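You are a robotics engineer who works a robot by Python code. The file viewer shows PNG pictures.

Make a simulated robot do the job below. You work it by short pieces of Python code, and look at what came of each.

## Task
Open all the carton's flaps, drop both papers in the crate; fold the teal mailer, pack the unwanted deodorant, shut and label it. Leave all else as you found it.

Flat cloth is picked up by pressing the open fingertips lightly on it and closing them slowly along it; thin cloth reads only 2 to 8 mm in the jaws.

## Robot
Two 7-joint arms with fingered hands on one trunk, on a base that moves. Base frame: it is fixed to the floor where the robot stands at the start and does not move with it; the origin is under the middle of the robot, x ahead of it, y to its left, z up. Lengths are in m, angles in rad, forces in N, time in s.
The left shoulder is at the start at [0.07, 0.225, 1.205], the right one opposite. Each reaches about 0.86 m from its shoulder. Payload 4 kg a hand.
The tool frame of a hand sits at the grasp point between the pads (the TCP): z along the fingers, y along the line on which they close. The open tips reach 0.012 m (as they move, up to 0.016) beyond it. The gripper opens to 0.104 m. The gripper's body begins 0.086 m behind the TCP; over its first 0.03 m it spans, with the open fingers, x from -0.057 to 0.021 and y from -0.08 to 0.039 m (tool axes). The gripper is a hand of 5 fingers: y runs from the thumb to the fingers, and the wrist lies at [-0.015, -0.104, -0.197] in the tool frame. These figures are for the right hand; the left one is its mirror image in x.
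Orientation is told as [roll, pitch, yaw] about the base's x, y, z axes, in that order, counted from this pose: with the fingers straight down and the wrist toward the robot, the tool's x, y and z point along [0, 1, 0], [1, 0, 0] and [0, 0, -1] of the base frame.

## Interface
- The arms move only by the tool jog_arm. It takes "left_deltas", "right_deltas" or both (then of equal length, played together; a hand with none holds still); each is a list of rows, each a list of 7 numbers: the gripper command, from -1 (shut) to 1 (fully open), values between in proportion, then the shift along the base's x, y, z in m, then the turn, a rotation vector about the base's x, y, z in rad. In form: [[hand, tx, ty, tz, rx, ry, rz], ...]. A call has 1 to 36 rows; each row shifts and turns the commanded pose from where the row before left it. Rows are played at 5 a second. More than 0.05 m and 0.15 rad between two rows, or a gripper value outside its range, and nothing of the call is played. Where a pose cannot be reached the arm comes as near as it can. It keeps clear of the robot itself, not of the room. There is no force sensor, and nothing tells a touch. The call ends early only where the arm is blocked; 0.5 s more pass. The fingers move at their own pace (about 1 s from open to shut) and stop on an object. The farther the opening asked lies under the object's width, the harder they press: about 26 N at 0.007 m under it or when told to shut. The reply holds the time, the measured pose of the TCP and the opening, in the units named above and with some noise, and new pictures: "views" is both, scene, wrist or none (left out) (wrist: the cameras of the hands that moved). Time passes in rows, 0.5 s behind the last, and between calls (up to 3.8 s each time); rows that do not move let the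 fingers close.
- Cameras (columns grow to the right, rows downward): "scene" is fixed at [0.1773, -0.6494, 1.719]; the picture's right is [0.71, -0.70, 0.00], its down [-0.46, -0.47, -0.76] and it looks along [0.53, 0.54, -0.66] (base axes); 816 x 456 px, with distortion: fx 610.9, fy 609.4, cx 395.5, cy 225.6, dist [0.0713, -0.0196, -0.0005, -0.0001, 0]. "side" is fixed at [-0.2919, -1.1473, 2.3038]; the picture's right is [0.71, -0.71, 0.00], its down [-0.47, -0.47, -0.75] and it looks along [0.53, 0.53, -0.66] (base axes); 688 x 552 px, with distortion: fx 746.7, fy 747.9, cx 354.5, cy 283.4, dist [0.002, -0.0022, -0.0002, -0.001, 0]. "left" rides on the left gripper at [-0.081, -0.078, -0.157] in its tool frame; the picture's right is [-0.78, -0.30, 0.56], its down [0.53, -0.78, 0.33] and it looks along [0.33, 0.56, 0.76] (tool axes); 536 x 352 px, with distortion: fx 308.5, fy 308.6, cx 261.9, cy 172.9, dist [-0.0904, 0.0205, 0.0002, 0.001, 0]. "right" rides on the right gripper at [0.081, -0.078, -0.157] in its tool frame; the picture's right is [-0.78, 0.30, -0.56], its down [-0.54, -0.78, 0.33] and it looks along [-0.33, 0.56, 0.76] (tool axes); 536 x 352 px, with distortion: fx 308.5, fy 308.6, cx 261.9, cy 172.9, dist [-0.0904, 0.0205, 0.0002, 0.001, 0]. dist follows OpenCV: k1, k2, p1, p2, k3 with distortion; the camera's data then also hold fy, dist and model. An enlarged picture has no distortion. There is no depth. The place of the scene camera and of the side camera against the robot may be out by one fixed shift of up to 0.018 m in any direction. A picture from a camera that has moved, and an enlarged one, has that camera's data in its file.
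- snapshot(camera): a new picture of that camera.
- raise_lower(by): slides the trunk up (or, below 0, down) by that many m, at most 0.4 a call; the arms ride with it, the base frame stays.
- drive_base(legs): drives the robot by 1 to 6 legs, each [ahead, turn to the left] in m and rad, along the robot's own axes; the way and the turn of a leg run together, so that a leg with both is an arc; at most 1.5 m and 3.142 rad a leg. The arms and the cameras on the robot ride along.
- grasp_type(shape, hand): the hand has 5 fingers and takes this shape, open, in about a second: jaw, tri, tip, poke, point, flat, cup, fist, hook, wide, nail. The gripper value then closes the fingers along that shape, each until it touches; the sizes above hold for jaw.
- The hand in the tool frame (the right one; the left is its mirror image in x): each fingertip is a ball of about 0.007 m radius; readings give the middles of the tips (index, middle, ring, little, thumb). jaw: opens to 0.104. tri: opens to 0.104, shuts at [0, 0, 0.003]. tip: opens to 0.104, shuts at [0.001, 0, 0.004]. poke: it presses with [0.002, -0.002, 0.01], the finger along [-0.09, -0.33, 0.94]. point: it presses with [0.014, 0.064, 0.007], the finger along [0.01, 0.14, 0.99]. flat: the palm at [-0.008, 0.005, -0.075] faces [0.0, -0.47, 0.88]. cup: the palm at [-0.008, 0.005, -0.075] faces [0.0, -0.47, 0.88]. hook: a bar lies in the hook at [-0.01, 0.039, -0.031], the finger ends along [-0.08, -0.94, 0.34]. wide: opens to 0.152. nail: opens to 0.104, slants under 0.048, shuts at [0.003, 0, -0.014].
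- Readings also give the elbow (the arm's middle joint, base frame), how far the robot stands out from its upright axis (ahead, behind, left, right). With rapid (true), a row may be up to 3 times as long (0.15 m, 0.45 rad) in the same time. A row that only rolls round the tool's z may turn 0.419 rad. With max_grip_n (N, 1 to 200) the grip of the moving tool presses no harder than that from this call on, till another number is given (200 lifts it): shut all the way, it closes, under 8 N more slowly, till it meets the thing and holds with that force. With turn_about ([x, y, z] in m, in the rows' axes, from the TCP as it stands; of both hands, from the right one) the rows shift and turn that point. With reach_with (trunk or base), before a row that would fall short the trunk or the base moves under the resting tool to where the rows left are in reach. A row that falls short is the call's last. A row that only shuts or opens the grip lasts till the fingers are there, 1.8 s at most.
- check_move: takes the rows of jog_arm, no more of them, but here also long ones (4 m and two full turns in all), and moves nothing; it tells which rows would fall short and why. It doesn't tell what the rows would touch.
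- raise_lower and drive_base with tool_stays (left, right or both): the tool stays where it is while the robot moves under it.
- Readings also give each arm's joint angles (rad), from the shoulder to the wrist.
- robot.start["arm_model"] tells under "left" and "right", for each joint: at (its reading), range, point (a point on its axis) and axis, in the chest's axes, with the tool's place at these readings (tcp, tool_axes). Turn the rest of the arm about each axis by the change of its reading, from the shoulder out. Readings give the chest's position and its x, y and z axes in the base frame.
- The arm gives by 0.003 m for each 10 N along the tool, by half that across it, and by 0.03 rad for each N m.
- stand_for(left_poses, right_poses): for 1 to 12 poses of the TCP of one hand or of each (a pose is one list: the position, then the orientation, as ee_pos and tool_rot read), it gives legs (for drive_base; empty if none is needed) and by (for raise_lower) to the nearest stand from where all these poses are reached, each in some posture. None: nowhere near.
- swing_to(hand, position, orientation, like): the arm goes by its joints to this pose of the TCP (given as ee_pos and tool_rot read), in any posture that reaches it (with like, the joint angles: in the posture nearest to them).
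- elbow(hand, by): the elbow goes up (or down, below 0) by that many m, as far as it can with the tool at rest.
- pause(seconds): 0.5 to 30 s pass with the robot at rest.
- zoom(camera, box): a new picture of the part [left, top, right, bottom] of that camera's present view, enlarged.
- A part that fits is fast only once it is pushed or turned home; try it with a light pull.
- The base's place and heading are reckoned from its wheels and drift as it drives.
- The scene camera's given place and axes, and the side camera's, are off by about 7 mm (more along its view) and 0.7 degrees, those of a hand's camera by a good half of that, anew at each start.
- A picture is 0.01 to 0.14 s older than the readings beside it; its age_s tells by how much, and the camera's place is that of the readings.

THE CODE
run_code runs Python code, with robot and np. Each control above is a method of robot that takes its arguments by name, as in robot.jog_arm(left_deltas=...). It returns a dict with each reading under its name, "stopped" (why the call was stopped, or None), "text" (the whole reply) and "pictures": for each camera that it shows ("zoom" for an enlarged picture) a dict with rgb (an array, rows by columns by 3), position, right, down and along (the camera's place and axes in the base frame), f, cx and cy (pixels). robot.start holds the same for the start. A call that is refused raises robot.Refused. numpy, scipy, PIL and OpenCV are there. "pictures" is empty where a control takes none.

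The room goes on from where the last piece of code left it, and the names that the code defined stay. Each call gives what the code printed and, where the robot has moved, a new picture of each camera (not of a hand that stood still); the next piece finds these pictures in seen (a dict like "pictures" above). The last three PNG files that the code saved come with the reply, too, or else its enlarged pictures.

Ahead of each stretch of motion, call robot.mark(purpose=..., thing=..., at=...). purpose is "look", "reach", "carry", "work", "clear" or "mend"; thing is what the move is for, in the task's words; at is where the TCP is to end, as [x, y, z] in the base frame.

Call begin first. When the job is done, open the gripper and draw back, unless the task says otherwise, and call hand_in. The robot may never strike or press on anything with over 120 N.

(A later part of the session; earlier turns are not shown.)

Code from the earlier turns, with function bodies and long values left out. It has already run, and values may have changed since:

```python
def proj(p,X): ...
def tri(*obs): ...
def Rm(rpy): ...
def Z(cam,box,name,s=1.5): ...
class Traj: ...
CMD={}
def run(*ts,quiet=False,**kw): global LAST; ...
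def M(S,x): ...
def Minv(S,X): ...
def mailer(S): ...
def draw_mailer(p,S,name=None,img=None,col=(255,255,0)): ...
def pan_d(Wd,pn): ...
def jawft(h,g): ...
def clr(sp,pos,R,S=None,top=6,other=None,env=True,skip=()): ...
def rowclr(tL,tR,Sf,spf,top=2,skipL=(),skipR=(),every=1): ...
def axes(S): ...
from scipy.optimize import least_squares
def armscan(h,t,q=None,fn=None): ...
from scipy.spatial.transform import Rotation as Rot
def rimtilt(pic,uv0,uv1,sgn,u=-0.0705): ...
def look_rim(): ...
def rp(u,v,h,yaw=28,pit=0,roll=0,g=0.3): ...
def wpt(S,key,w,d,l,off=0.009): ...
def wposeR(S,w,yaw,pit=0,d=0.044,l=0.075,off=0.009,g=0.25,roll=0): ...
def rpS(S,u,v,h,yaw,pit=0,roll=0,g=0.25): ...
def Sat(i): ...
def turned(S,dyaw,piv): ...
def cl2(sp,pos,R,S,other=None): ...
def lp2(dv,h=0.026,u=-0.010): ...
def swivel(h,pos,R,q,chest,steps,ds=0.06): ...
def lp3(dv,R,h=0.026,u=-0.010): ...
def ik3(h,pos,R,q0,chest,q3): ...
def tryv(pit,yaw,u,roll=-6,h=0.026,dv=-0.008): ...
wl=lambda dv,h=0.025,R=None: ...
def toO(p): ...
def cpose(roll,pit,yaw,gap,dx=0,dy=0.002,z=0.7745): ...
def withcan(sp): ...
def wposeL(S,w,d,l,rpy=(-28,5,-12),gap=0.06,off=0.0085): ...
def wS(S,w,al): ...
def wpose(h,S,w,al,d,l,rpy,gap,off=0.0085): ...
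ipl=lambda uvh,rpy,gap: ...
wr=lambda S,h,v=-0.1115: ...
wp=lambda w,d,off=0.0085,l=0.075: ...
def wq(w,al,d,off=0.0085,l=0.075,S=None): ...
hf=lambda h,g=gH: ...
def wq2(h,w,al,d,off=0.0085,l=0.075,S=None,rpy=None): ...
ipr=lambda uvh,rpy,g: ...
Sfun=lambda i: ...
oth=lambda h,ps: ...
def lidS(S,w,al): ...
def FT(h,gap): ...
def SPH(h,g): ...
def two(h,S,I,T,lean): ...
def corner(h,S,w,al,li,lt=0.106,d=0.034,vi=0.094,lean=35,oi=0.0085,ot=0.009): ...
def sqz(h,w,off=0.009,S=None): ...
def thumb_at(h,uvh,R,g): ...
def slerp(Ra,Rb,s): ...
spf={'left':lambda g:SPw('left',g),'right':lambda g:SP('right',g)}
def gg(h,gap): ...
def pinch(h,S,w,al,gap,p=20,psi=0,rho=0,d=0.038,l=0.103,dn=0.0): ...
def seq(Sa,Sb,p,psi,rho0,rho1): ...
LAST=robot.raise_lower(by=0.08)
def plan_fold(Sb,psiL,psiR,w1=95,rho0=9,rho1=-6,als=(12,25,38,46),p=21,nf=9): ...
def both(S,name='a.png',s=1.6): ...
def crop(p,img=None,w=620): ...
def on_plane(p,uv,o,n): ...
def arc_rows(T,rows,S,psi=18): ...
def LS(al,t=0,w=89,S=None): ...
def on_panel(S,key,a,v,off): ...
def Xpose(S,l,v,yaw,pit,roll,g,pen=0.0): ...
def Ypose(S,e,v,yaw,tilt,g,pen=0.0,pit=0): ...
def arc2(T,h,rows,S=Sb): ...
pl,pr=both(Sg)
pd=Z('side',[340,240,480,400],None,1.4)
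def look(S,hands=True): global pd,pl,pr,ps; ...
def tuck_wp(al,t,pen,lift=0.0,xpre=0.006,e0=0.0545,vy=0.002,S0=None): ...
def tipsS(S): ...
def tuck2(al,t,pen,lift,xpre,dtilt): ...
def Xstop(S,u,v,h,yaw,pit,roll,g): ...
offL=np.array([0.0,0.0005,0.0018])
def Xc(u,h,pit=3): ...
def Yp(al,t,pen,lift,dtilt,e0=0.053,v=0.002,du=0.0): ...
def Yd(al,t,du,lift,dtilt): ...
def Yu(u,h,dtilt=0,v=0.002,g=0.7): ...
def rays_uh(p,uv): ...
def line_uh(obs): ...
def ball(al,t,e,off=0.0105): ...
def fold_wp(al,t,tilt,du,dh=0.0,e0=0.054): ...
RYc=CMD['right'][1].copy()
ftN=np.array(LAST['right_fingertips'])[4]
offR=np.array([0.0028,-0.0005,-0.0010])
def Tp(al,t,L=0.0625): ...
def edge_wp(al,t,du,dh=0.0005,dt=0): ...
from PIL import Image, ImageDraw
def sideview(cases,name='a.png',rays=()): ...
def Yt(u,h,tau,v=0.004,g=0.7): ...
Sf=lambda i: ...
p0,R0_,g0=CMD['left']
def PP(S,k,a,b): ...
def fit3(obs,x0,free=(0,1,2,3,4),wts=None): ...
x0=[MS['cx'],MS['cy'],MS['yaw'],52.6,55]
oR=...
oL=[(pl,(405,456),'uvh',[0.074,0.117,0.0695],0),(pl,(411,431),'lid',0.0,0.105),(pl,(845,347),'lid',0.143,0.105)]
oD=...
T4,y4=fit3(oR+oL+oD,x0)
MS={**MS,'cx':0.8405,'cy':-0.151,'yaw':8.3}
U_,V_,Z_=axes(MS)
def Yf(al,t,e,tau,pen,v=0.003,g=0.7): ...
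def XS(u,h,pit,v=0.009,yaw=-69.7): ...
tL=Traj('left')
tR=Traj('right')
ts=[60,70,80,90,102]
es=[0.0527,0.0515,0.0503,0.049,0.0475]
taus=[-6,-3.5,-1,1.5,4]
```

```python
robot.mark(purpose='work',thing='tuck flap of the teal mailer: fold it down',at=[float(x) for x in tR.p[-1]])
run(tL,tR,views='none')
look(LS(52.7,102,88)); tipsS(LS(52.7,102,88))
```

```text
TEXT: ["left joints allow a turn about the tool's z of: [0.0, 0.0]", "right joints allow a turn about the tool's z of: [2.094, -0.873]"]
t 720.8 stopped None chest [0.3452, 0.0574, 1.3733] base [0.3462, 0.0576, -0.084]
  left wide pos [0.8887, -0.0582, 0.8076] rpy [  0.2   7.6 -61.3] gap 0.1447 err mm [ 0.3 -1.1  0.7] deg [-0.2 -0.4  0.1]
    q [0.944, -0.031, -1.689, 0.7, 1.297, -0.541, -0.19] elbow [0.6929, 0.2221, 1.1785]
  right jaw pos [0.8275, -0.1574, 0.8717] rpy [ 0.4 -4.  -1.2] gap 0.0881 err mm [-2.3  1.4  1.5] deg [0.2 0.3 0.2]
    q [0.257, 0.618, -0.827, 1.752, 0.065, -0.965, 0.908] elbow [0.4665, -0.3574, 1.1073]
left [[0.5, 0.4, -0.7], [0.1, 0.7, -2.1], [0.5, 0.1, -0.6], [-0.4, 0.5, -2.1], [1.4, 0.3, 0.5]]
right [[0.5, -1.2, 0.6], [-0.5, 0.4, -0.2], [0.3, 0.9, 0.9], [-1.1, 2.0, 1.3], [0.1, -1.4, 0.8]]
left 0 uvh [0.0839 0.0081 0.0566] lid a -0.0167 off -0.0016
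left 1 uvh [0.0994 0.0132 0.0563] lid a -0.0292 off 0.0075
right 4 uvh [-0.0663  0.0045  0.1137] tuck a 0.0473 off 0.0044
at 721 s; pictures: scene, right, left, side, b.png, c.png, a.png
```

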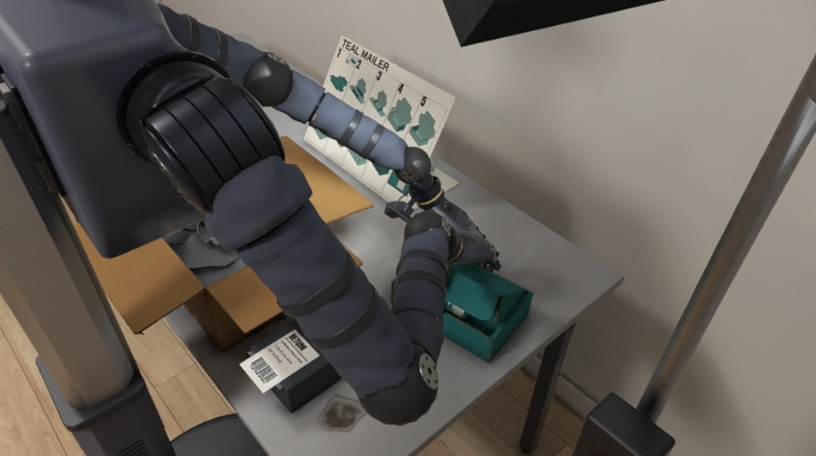

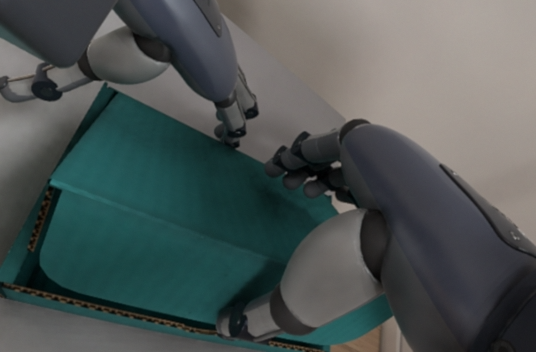

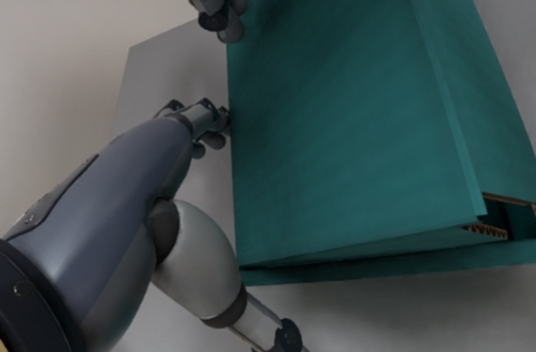

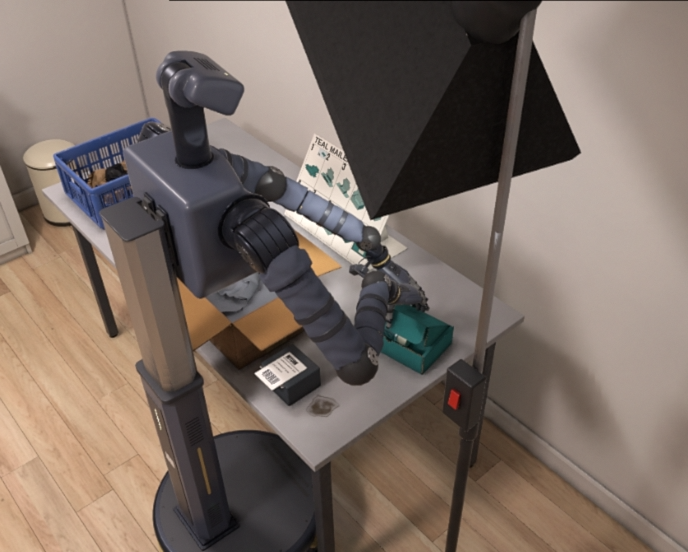

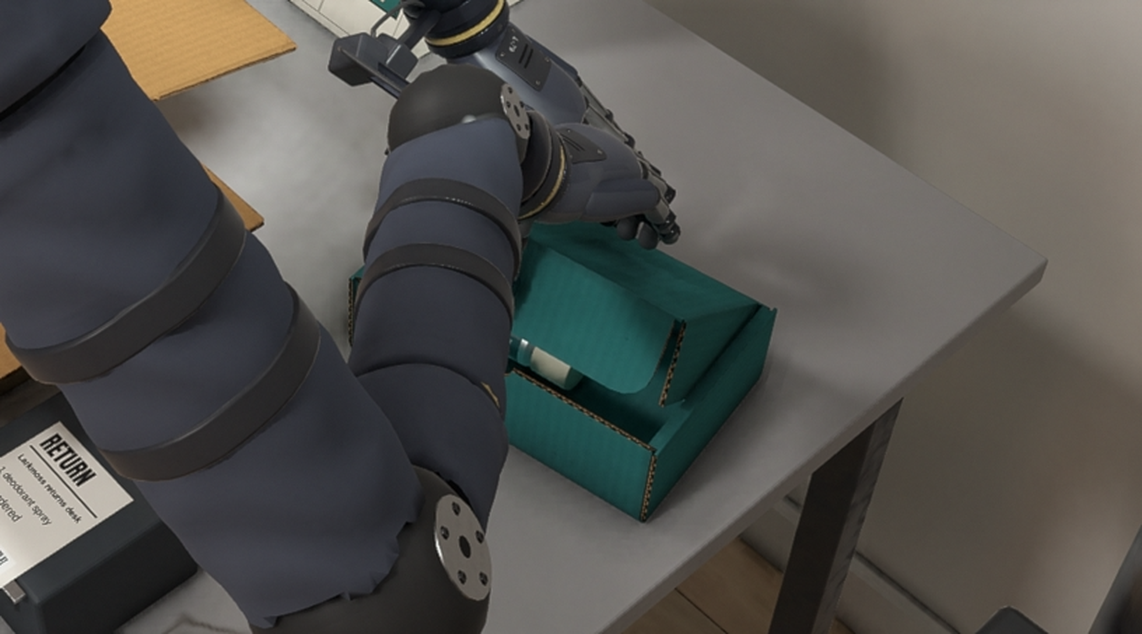

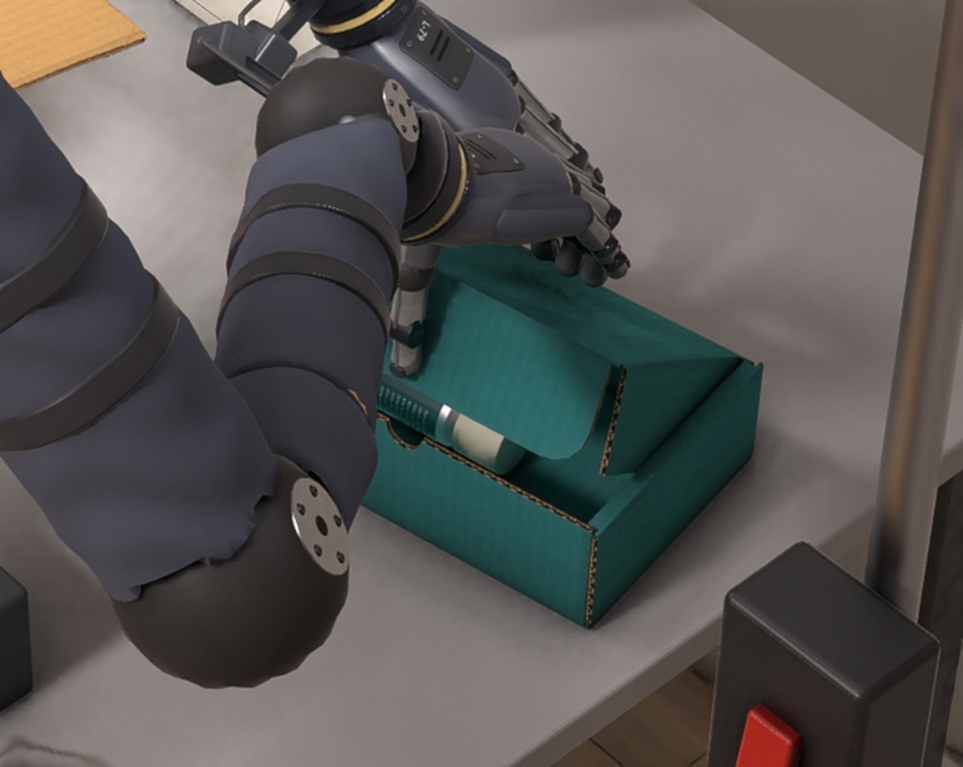

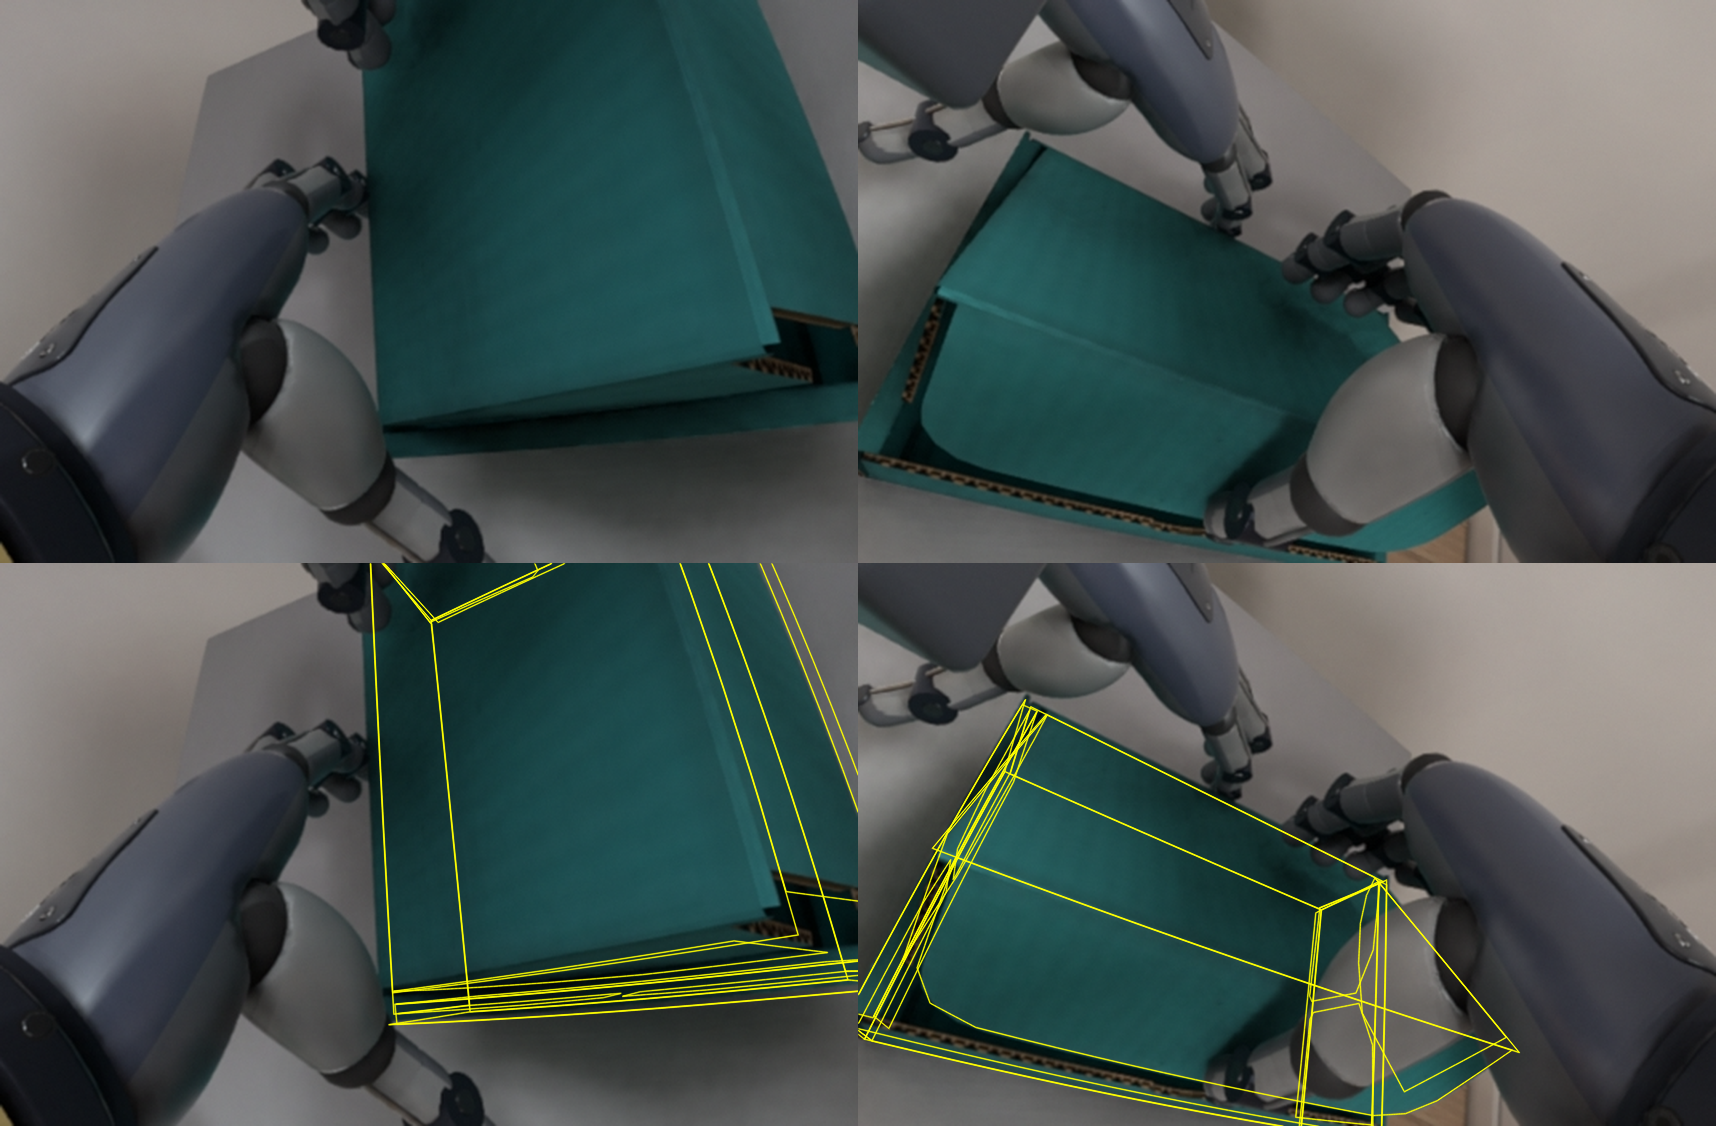

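```python
x0=[MS['cx'],MS['cy'],MS['yaw'],54,98]
oR=[(pr,(1027-858,133),'uvh',[0.074,0.117,0.0695],0),(pr,(939-858,288),'lid',0.143,0.105),(pr,(921-858,408),'tuck',0.042,0.1),(pr,(936-858,446),'tuck',0.056,0.094),(pr,(975-858,464),'tuck',0.062,0.08)]
oL=[(pl,(385,430),'lid',0.0,0.105),(pl,(772,347),'lid',0.143,0.105),(pl,(852,325),'tuck',0.042,0.1)]
oD=[(pd,(590,628),'uvh',[-0.074,-0.117,0.0],0),(pd,(595,531),'uvh',[-0.074,-0.117,0.0695],0),(pd,(761,363),'uvh',[0.074,-0.117,0.0695],0),(pd,(625,367),'lid',0.143,-0.105),(pd,(562,458),'tuck',0.062,-0.08),(pd,(584,450),'tuck',0.056,-0.094),(pd,(596,426),'tuck',0.042,-0.1)]
T2,y2=fit3(oR+oL,x0); T3,y3=fit3(oD,x0); T4,y4=fit3(oR+oL+oD,x0)
Image.fromarray(np.vstack([np.hstack([draw_mailer(pl,T4),draw_mailer(pr,T4)])])).save('a.png'); Image.fromarray(draw_mailer(pd,T4)).save('b.png')
tipsS(T4)
print('tip line',line_uh([(pr,(1100-858,491)),(pd,(480,418)),(pl,(830,180))]), Tp(y4[3],y4[4]))
print('wall top line',line_uh([(pr,(1100-858,508)),(pd,(500,478))]))
print('fold line',line_uh([(pr,(1100-858,345)),(pd,(540,322)),(pl,(718,165))]))
```

```text
[  0.8457  -0.1522   8.8976  54.9909 101.9462] [2, -4, 7, 2, 7, 0, 5, -6, 10, -1, -6, -3, 3, 8, 10, 5]
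[  0.8444  -0.1506   8.486   54.1409 116.1669] [1, 0, 3, 2, 1, 0, -3, -1, -4, -10, 0, 1, 2, 8]
[  0.8444  -0.1519   9.3639  53.4963 104.0469] [-2, -2, 7, -4, 8, -4, 6, -9, 12, -5, -1, -1, 6, 7, 11, 3, 7, 0, 9, 2, 2, -2, 4, -4, -12, -2, -7, 7, -1, 12]
left 0 uvh [0.0804 0.008  0.0566] lid a -0.0138 off -0.0039
left 1 uvh [0.096  0.0129 0.0563] lid a -0.0265 off 0.0051
right 4 uvh [-0.0699  0.0072  0.1137] tuck a 0.0465 off 0.0095
tip line (array([-0.0635,  0.0959]), array([ 1.5, -0.7, -1. ])) [-0.0672  0.0953]
wall top line (array([-0.0672,  0.0675]), array([-0., -0.]))
fold line (array([-0.0395,  0.1531]), array([ 1. , -0.6, -0.5]))
at 721 s; pictures: a.png, b.png
```

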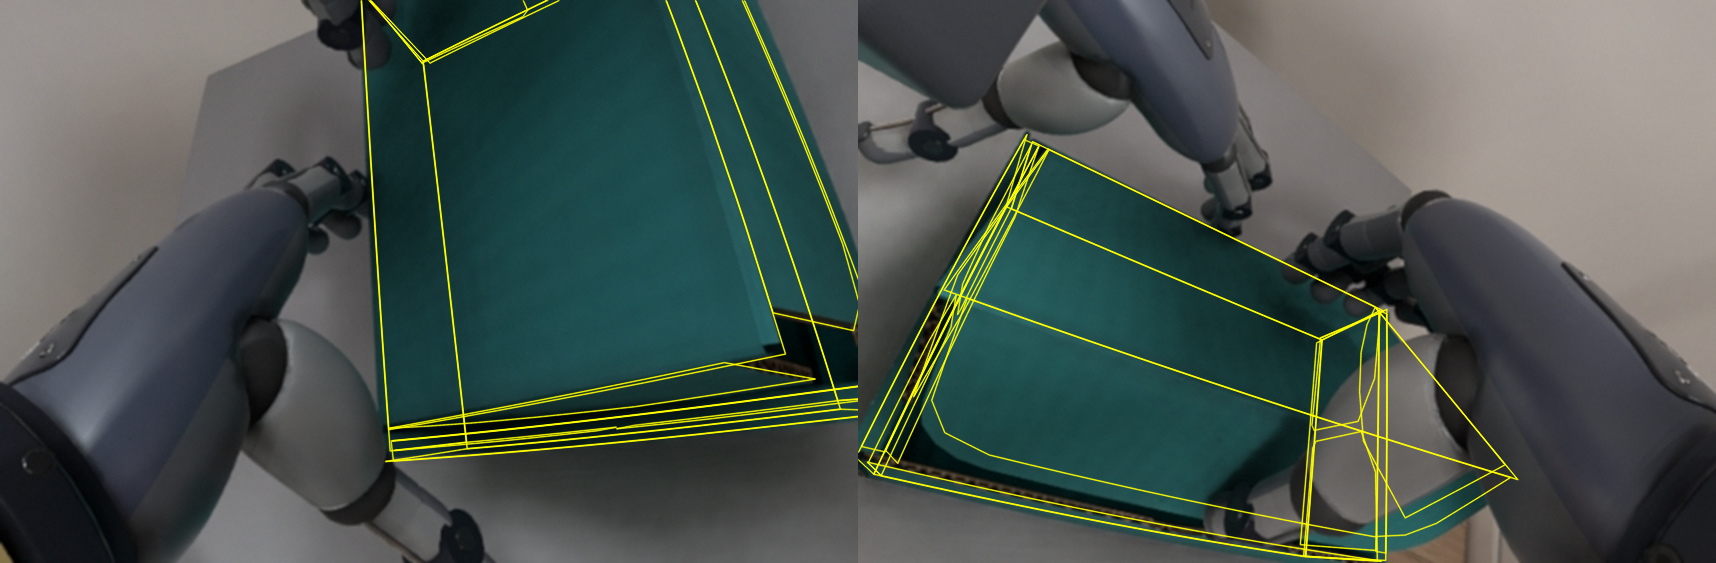

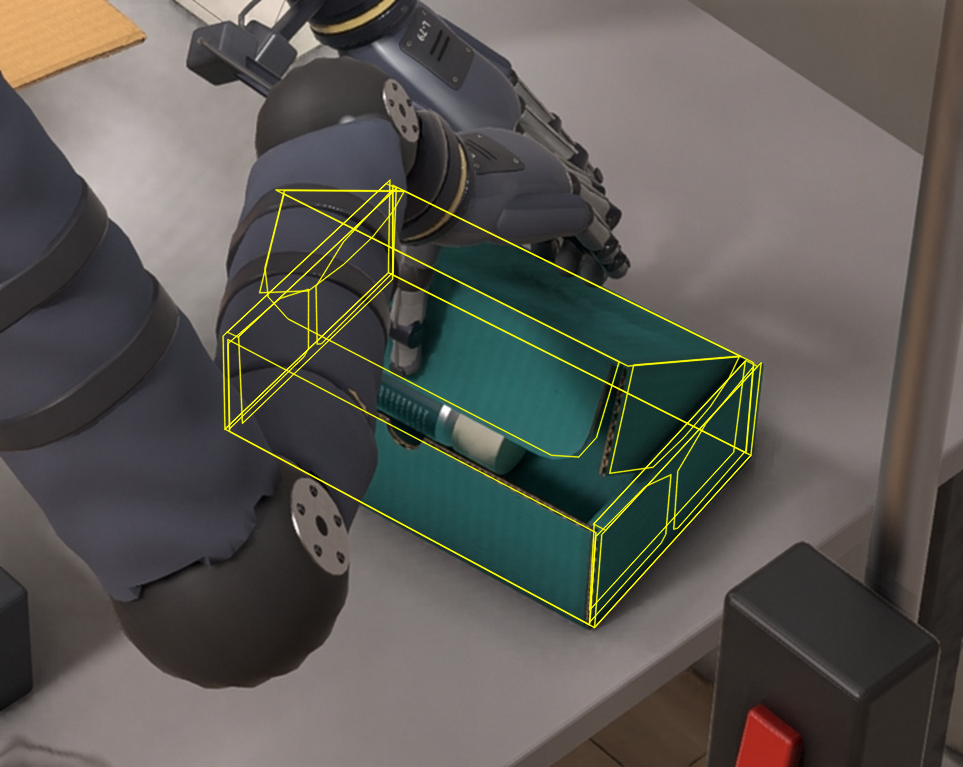

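```python
MS={**MS,'cx':0.8444,'cy':-0.1519,'yaw':8.9}; U_,V_,Z_=axes(MS)
def fclr(wp,al,t):
    C_,r_,n_=spf['right'](wp[2]); Wd=wp[0]-offR+C_@wp[1].T
    d,hh,dep=pan_d(Wd,mailer(LS(al,t,88))['lid']); m=np.array([str(x)[:3] in('idx','mid','rin','lit') for x in n_])
    X=np.array([Minv(MS,w) for w in Wd[m]]); a=np.radians(al); nd=(X[:,0]-0.0716)*np.cos(a)+(X[:,2]-0.068)*np.sin(a)-0.0015-r_[m]; i=nd.argmin()
    return nd[i],-(X[i,0]-0.0716)*np.sin(a)+(X[i,2]-0.068)*np.cos(a)
from scipy.optimize import brentq
print('now',fclr(CMD['right'],53.5,103.5), np.round(Minv(MS,CMD['right'][0]-offR+CMD['right'][1]@ftN),4))
plan=[]
for al,t,e,c in [(55,105.5,0.0465,0.003),(57.5,108,0.046,-0.001),(60.5,110,0.0455,-0.0025),(64,110,0.045,-0.003),(68,107.5,0.0445,-0.003)]:
    f=lambda ta: fclr(Yf(al,t,e,ta,0.003,v=0.005),al,t)[0]-c
    ta=brentq(f,-15,25); wp=Yf(al,t,e,ta,0.003,v=0.005); plan.append(wp)
    print(al,t,'tau %.1f'%ta,'l %.3f'%fclr(wp,al,t)[1],'tip',np.round(Tp(al,t),4),'ball',np.round(ball(al,t,e,0.0075),4),clr(spf['right'](0.7),wp[0]-offR,wp[1],LS(al,t,88),top=6,other=(spf['left'](0.9),CMD['left'][0],CMD['left'][1])))
sideview([(64,110,plan[3][0]-offR,plan[3][1],0.7),(68,107.5,plan[4][0]-offR,plan[4][1],0.7)])
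```

```text
now (np.float64(0.008477500630265415), np.float64(0.06382274334522636)) [-0.0691  0.0052  0.1131]
55 105.5 tau 1.0 l 0.057 tip [-0.0664  0.0911] ball [-0.0681  0.1087] -0.6 tuck th3- | 0.2 tuck th2- | 2.8 lid th2+ | 3.0 lid th1- | 3.0 tuck th1- | 3.5 lid mid3-
57.5 108 tau 0.2 l 0.052 tip [-0.0647  0.0843] ball [-0.0678  0.1021] -2.0 tuck th2- | -1.9 lid th2+ | -0.7 lid th1- | -0.7 tuck th1- | -0.7 tuck th3- | -0.5 lid mid3-
60.5 110 tau 1.7 l 0.049 tip [-0.0632  0.0768] ball [-0.0677  0.0947] -4.7 tuck th2- | -4.6 lid th2- | -2.2 lid th1- | -2.2 tuck th1- | -2.0 lid mid3- | -0.8 tuck th3-
64 110 tau 4.5 l 0.049 tip [-0.0635  0.0685] ball [-0.0691  0.0867] -5.2 tuck th2- | -5.0 lid th2+ | -2.5 lid mid3- | -2.0 lid th1- | -2.0 tuck th1- | -1.1 tuck th3-
68 107.5 tau 8.4 l 0.051 tip [-0.0659  0.0593] ball [-0.0719  0.0778] -3.4 tuck th2- | -3.3 lid th2+ | -2.5 lid mid3- | -0.7 tuck th3- | -0.5 lid th1- | -0.5 tuck th1-
at 721 s; pictures: a.png
```

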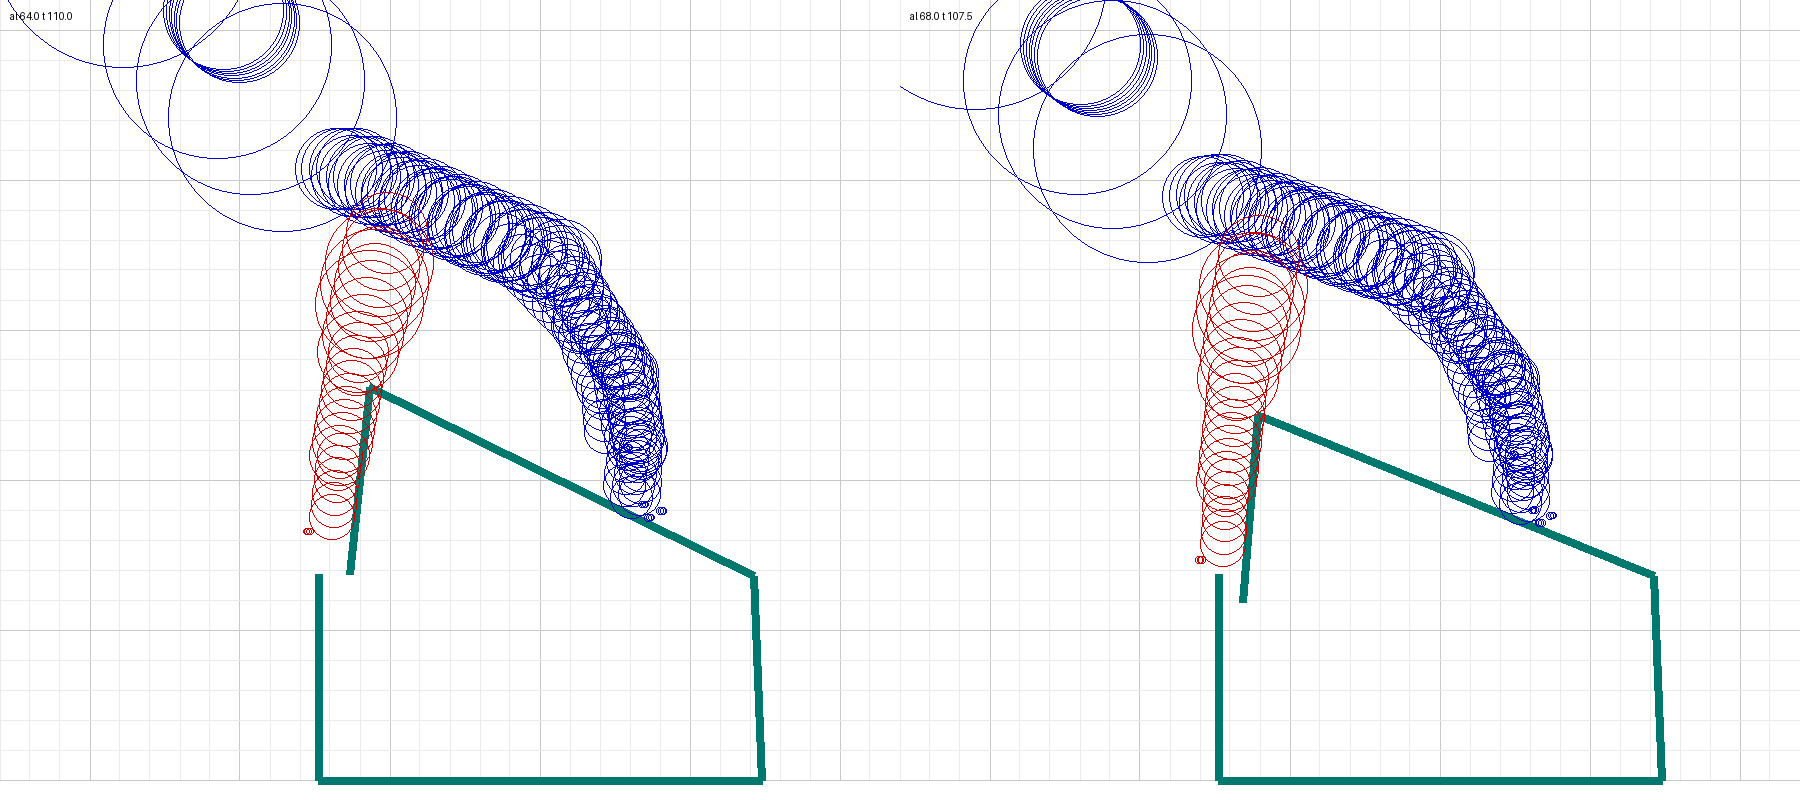

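```python
Pm=np.array(LAST['right_ee_pos']); Rmm=Rm(LAST['right_tool_rot'])
for nm,a,b in (('joint',(1245-858,513),(405,333)),('collar',(1322-858,487),(416,277))):
    J,e=tri((pr,a),(pd,b)); print(nm,np.round(Rmm.T@(J-Pm),4),e)
def Yt(u,h,tau,v=0.004,g=0.7):
    R=Rot.from_rotvec(V_*np.radians(-(tau-22.4))).as_matrix()@RYc
    return (M(MS,[u,v,h])-R@(np.array(jawft('right',g))[4]+np.array([-0.0004,0.0002,0.0008]))+offR,R,g)
G=0.35; plan=[]
for al,t,e,c in [(54,107,0.0465,0.000),(57.5,109,0.046,-0.002),(60.5,110,0.0455,-0.003),(64,110,0.045,-0.003),(68,107.5,0.0445,-0.003)]:
    f=lambda ta: fclr(Yf(al,t,e,ta,0.003,v=0.005,g=G),al,t)[0]-c
    ta=brentq(f,-15,25); wp=Yf(al,t,e,ta,0.003,v=0.005,g=G); plan.append(wp)
    print(al,t,'tau %.1f'%ta,'l %.3f'%fclr(wp,al,t)[1],'tip',np.round(Tp(al,t),4),clr(spf['right'](G),wp[0]-offR,wp[1],LS(al,t,88),top=6,other=(spf['left'](0.9),CMD['left'][0],CMD['left'][1])))
sideview([(64,110,plan[3][0]-offR,plan[3][1],G),(68,107.5,plan[4][0]-offR,plan[4][1],G)])
```

```text
joint [-0.0005 -0.0531 -0.0136] [0.0011, 0.0011]
collar [-0.0009 -0.0448 -0.0477] [0.001, 0.001]
54 107 tau 6.6 l 0.076 tip [-0.0644  0.093 ] -0.5 tuck th3- | 0.5 lid mid3- | 2.3 lid ring3- | 2.8 lid midN- | 2.9 lid idx3- | 4.8 lid ringN-
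57.5 109 tau 7.6 l 0.072 tip [-0.0636  0.0841] -1.5 lid mid3- | -0.6 tuck th3- | 0.4 lid midN- | 0.5 lid ring3- | 0.8 lid idx3- | 2.7 lid ringN-
60.5 110 tau 9.1 l 0.070 tip [-0.0632  0.0768] -2.5 lid mid3- | -0.8 lid midN- | -0.6 tuck th3- | -0.4 lid ring3- | -0.2 lid idx3- | 1.6 lid ringN-
64 110 tau 12.2 l 0.070 tip [-0.0635  0.0685] -2.5 lid mid3- | -0.8 lid midN- | -0.6 tuck th3- | -0.4 lid ring3- | -0.2 lid idx3- | 1.5 lid ringN-
68 107.5 tau 16.1 l 0.072 tip [-0.0659  0.0593] -2.5 lid mid3- | -0.8 lid midN- | -0.6 tuck th3- | -0.4 lid ring3- | -0.2 lid idx3- | 1.5 lid ringN-
at 721 s; pictures: a.png
```

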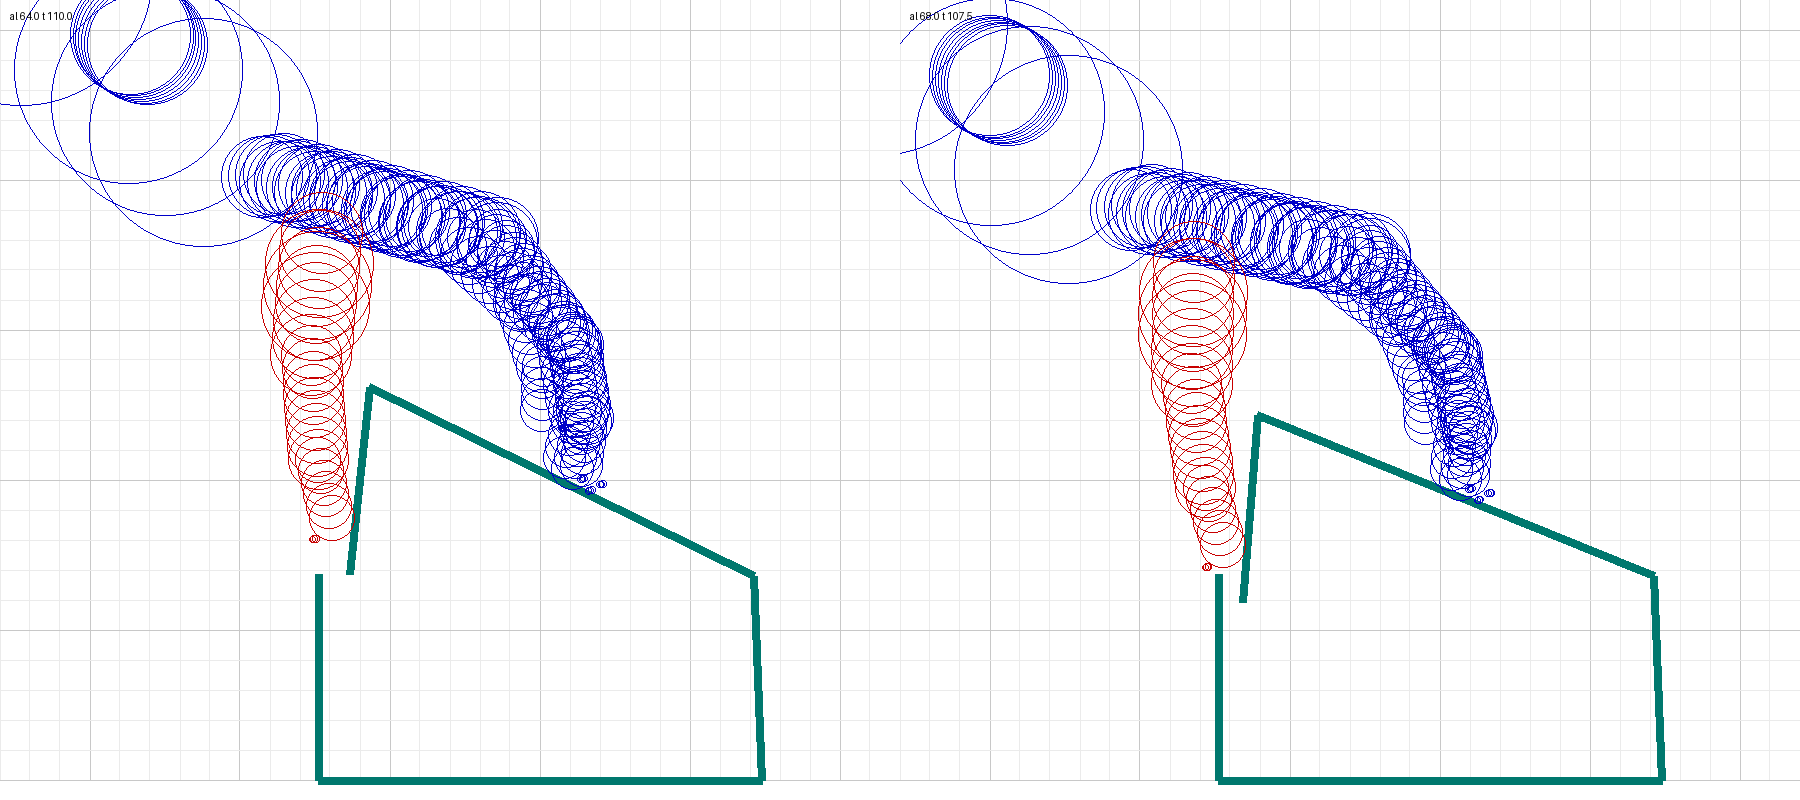

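```python
tR=Traj('right'); p0,R0_,g0=CMD['right']
tR.add(p0+(plan[0][0]-p0)*0.6,slerp(R0_,plan[0][1],0.6),G); tR.add(*plan[0])
tR.via(plan[1:3],n=5,v=0.005,smooth=0.003,ease=(False,True))
print(np.round(tR.rows(),4)[:3])
robot.mark(purpose='work',thing='lid of the teal mailer: lower it with the tuck flap held in',at=[float(x) for x in tR.p[-1]])
run(tR,views='none')
look(LS(60.5,110,88)); tipsS(LS(60.5,110,88))
```

```text
[[ 0.35   -0.004   0.0003 -0.0007  0.0023 -0.0275  0.0003]
 [ 0.35   -0.0027  0.0002 -0.0005  0.0015 -0.0184  0.0002]
 [ 0.35   -0.0003 -0.0001 -0.0031  0.001  -0.0066  0.    ]]
TEXT: ["right joints allow a turn about the tool's z of: [1.745, -0.873]"]
t 722.5 stopped None chest [0.3448, 0.0577, 1.3725] base [0.3462, 0.0576, -0.084]
  right jaw pos [0.8176, -0.1572, 0.8581] rpy [ 1.  -9.6 -1.3] gap 0.0781 err mm [-3.7  1.4  3. ] deg [ 0.1 -0.3  0.1]
    q [0.166, 0.621, -0.819, 1.751, -0.12, -0.845, 1.019] elbow [0.4399, -0.3589, 1.0985]
left [[0.7, -0.3, -0.4], [0.1, 0.7, -2.1], [0.5, 0.1, -0.6], [-0.4, 0.5, -2.1], [1.4, 0.3, 0.5]]
right [[0.2, -2.6, 0.5], [-0.3, 1.0, 0.4], [0.2, -3.2, 0.2], [1.6, -4.6, 6.3], [-0.3, -4.1, 1.7]]
left 0 uvh [0.0805 0.0097 0.0562] lid a -0.0136 off -0.0059
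left 1 uvh [0.0961 0.0139 0.0561] lid a -0.0272 off 0.0017
right 4 uvh [-0.0725  0.0068  0.095 ] tuck a 0.0461 off 0.0122
at 723 s; pictures: scene, right, side, b.png, c.png, a.png
```

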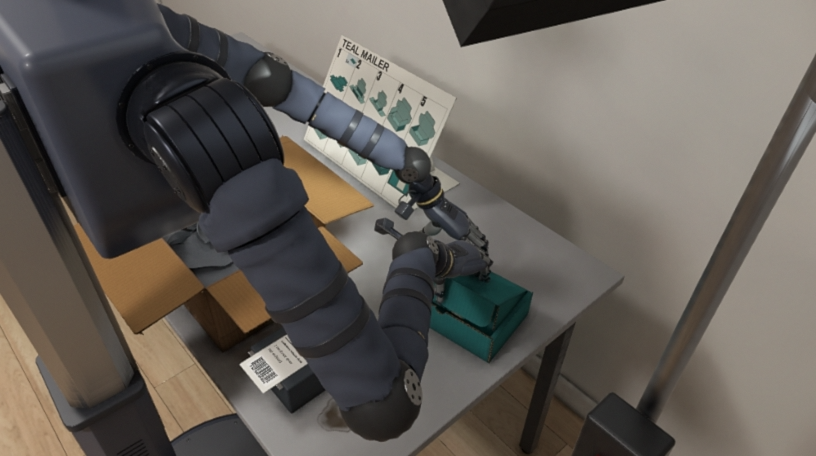

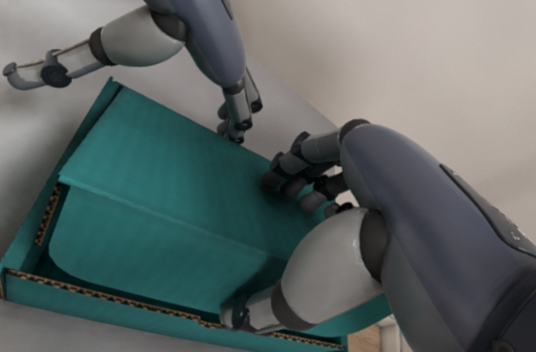

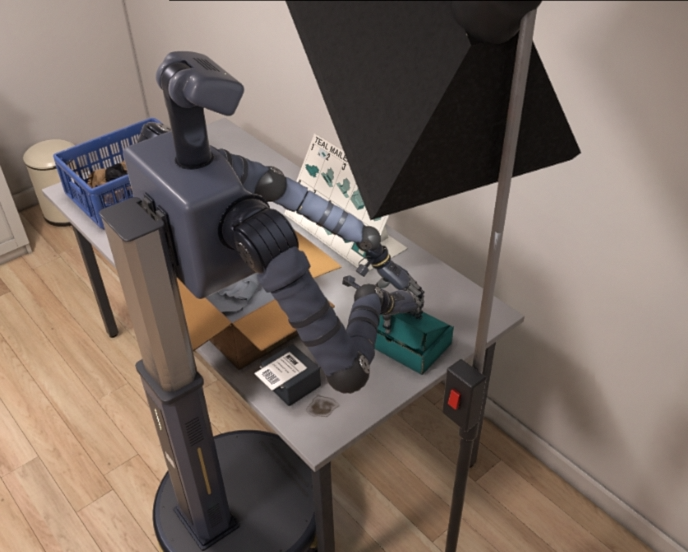

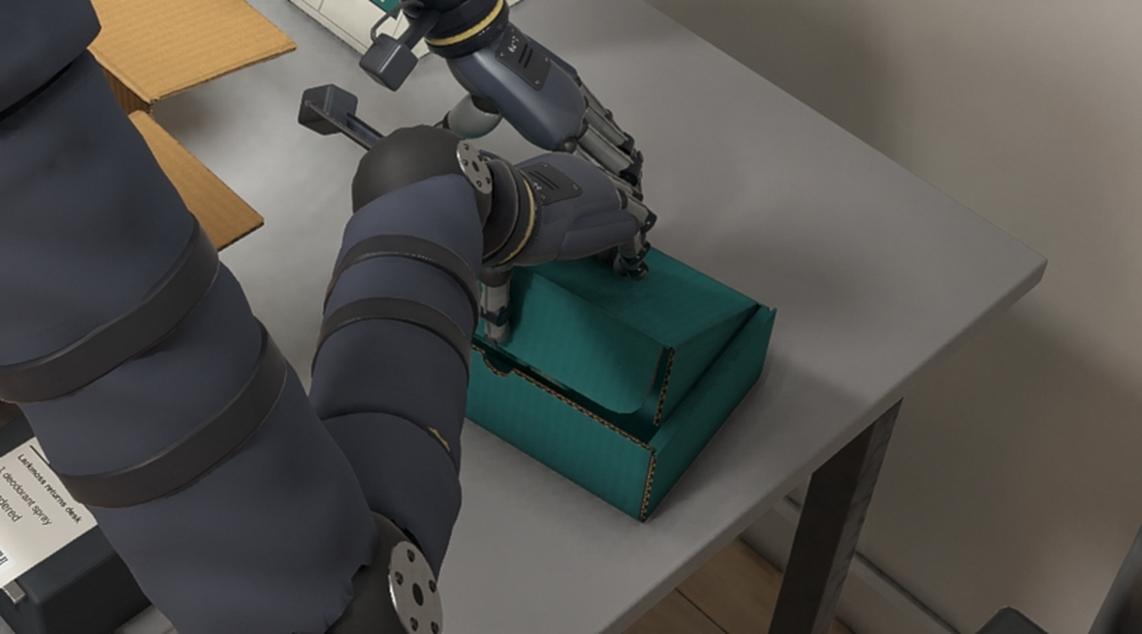

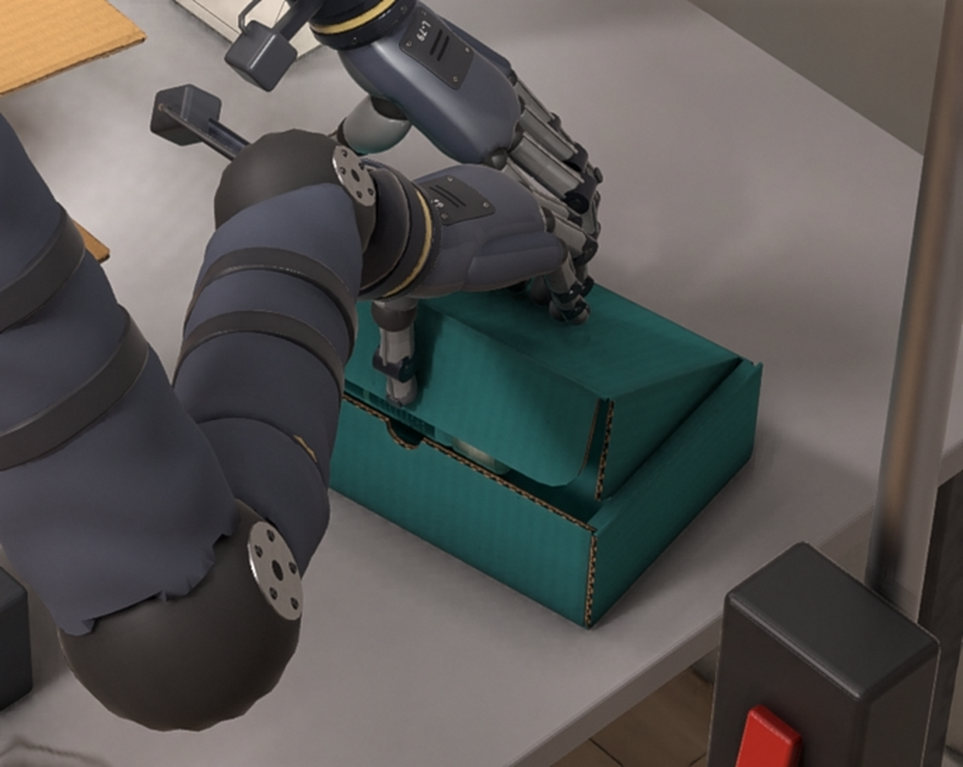

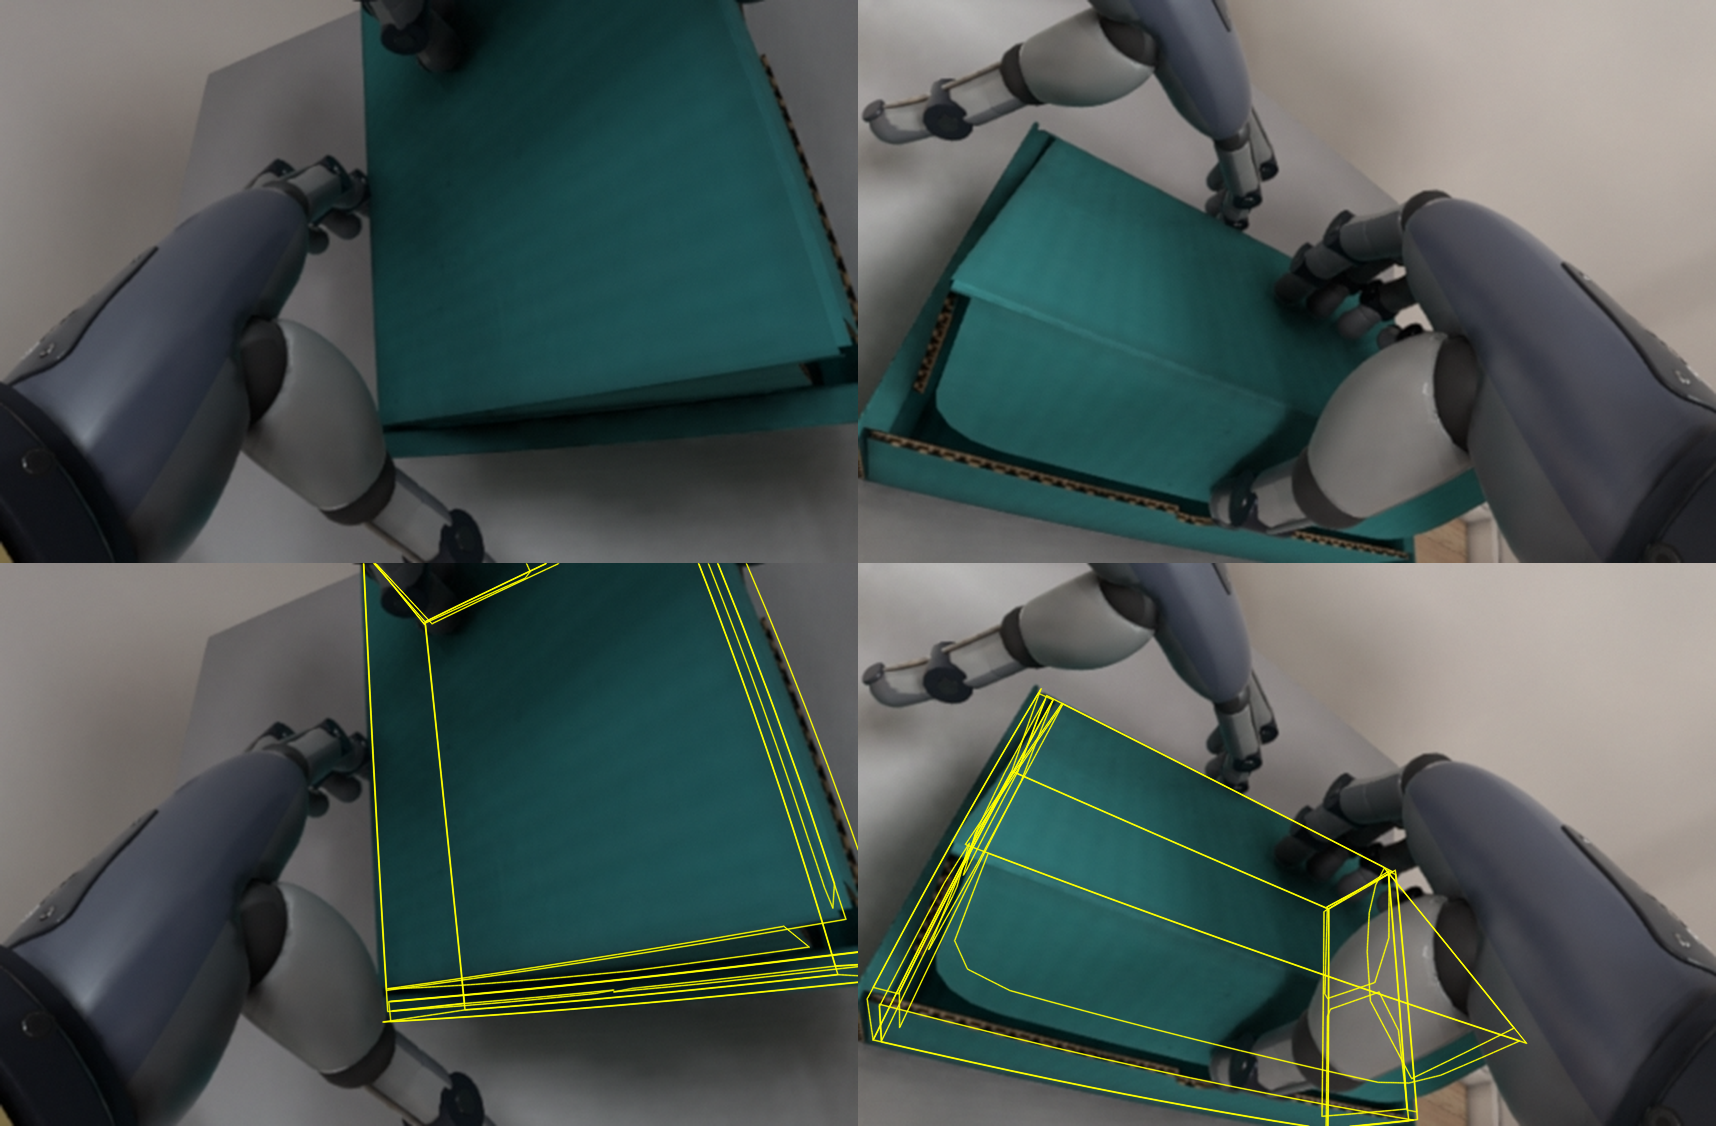

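```python
p1=Z('left',[440,0,536,240],'a.png',2.0)
p3=Z('right',[0,220,240,352],'b.png',2.0)
p2=Z('side',[378,305,428,340],'c.png',1.6)
print('tip line',line_uh([(pr,(1100-858,473)),(pd,(480,456))]), Tp(60.5,105))
print('wall top line',line_uh([(pr,(1100-858,492)),(pd,(500,478)),(pl,(800,160))]))
print('fold line',line_uh([(pr,(1100-858,342)),(pd,(540,367)),(pl,(785,165))]))
```

```text
tip line (array([-0.0656,  0.0681]), array([0., 0.])) [-0.0685  0.0779]
wall top line (array([-0.0692,  0.0635]), array([ 1.3, -0.7, -0.7]))
fold line (array([-0.0521,  0.1334]), array([ 0.3, -0.3, -0.1]))
at 723 s; pictures: a.png, b.png, c.png
```

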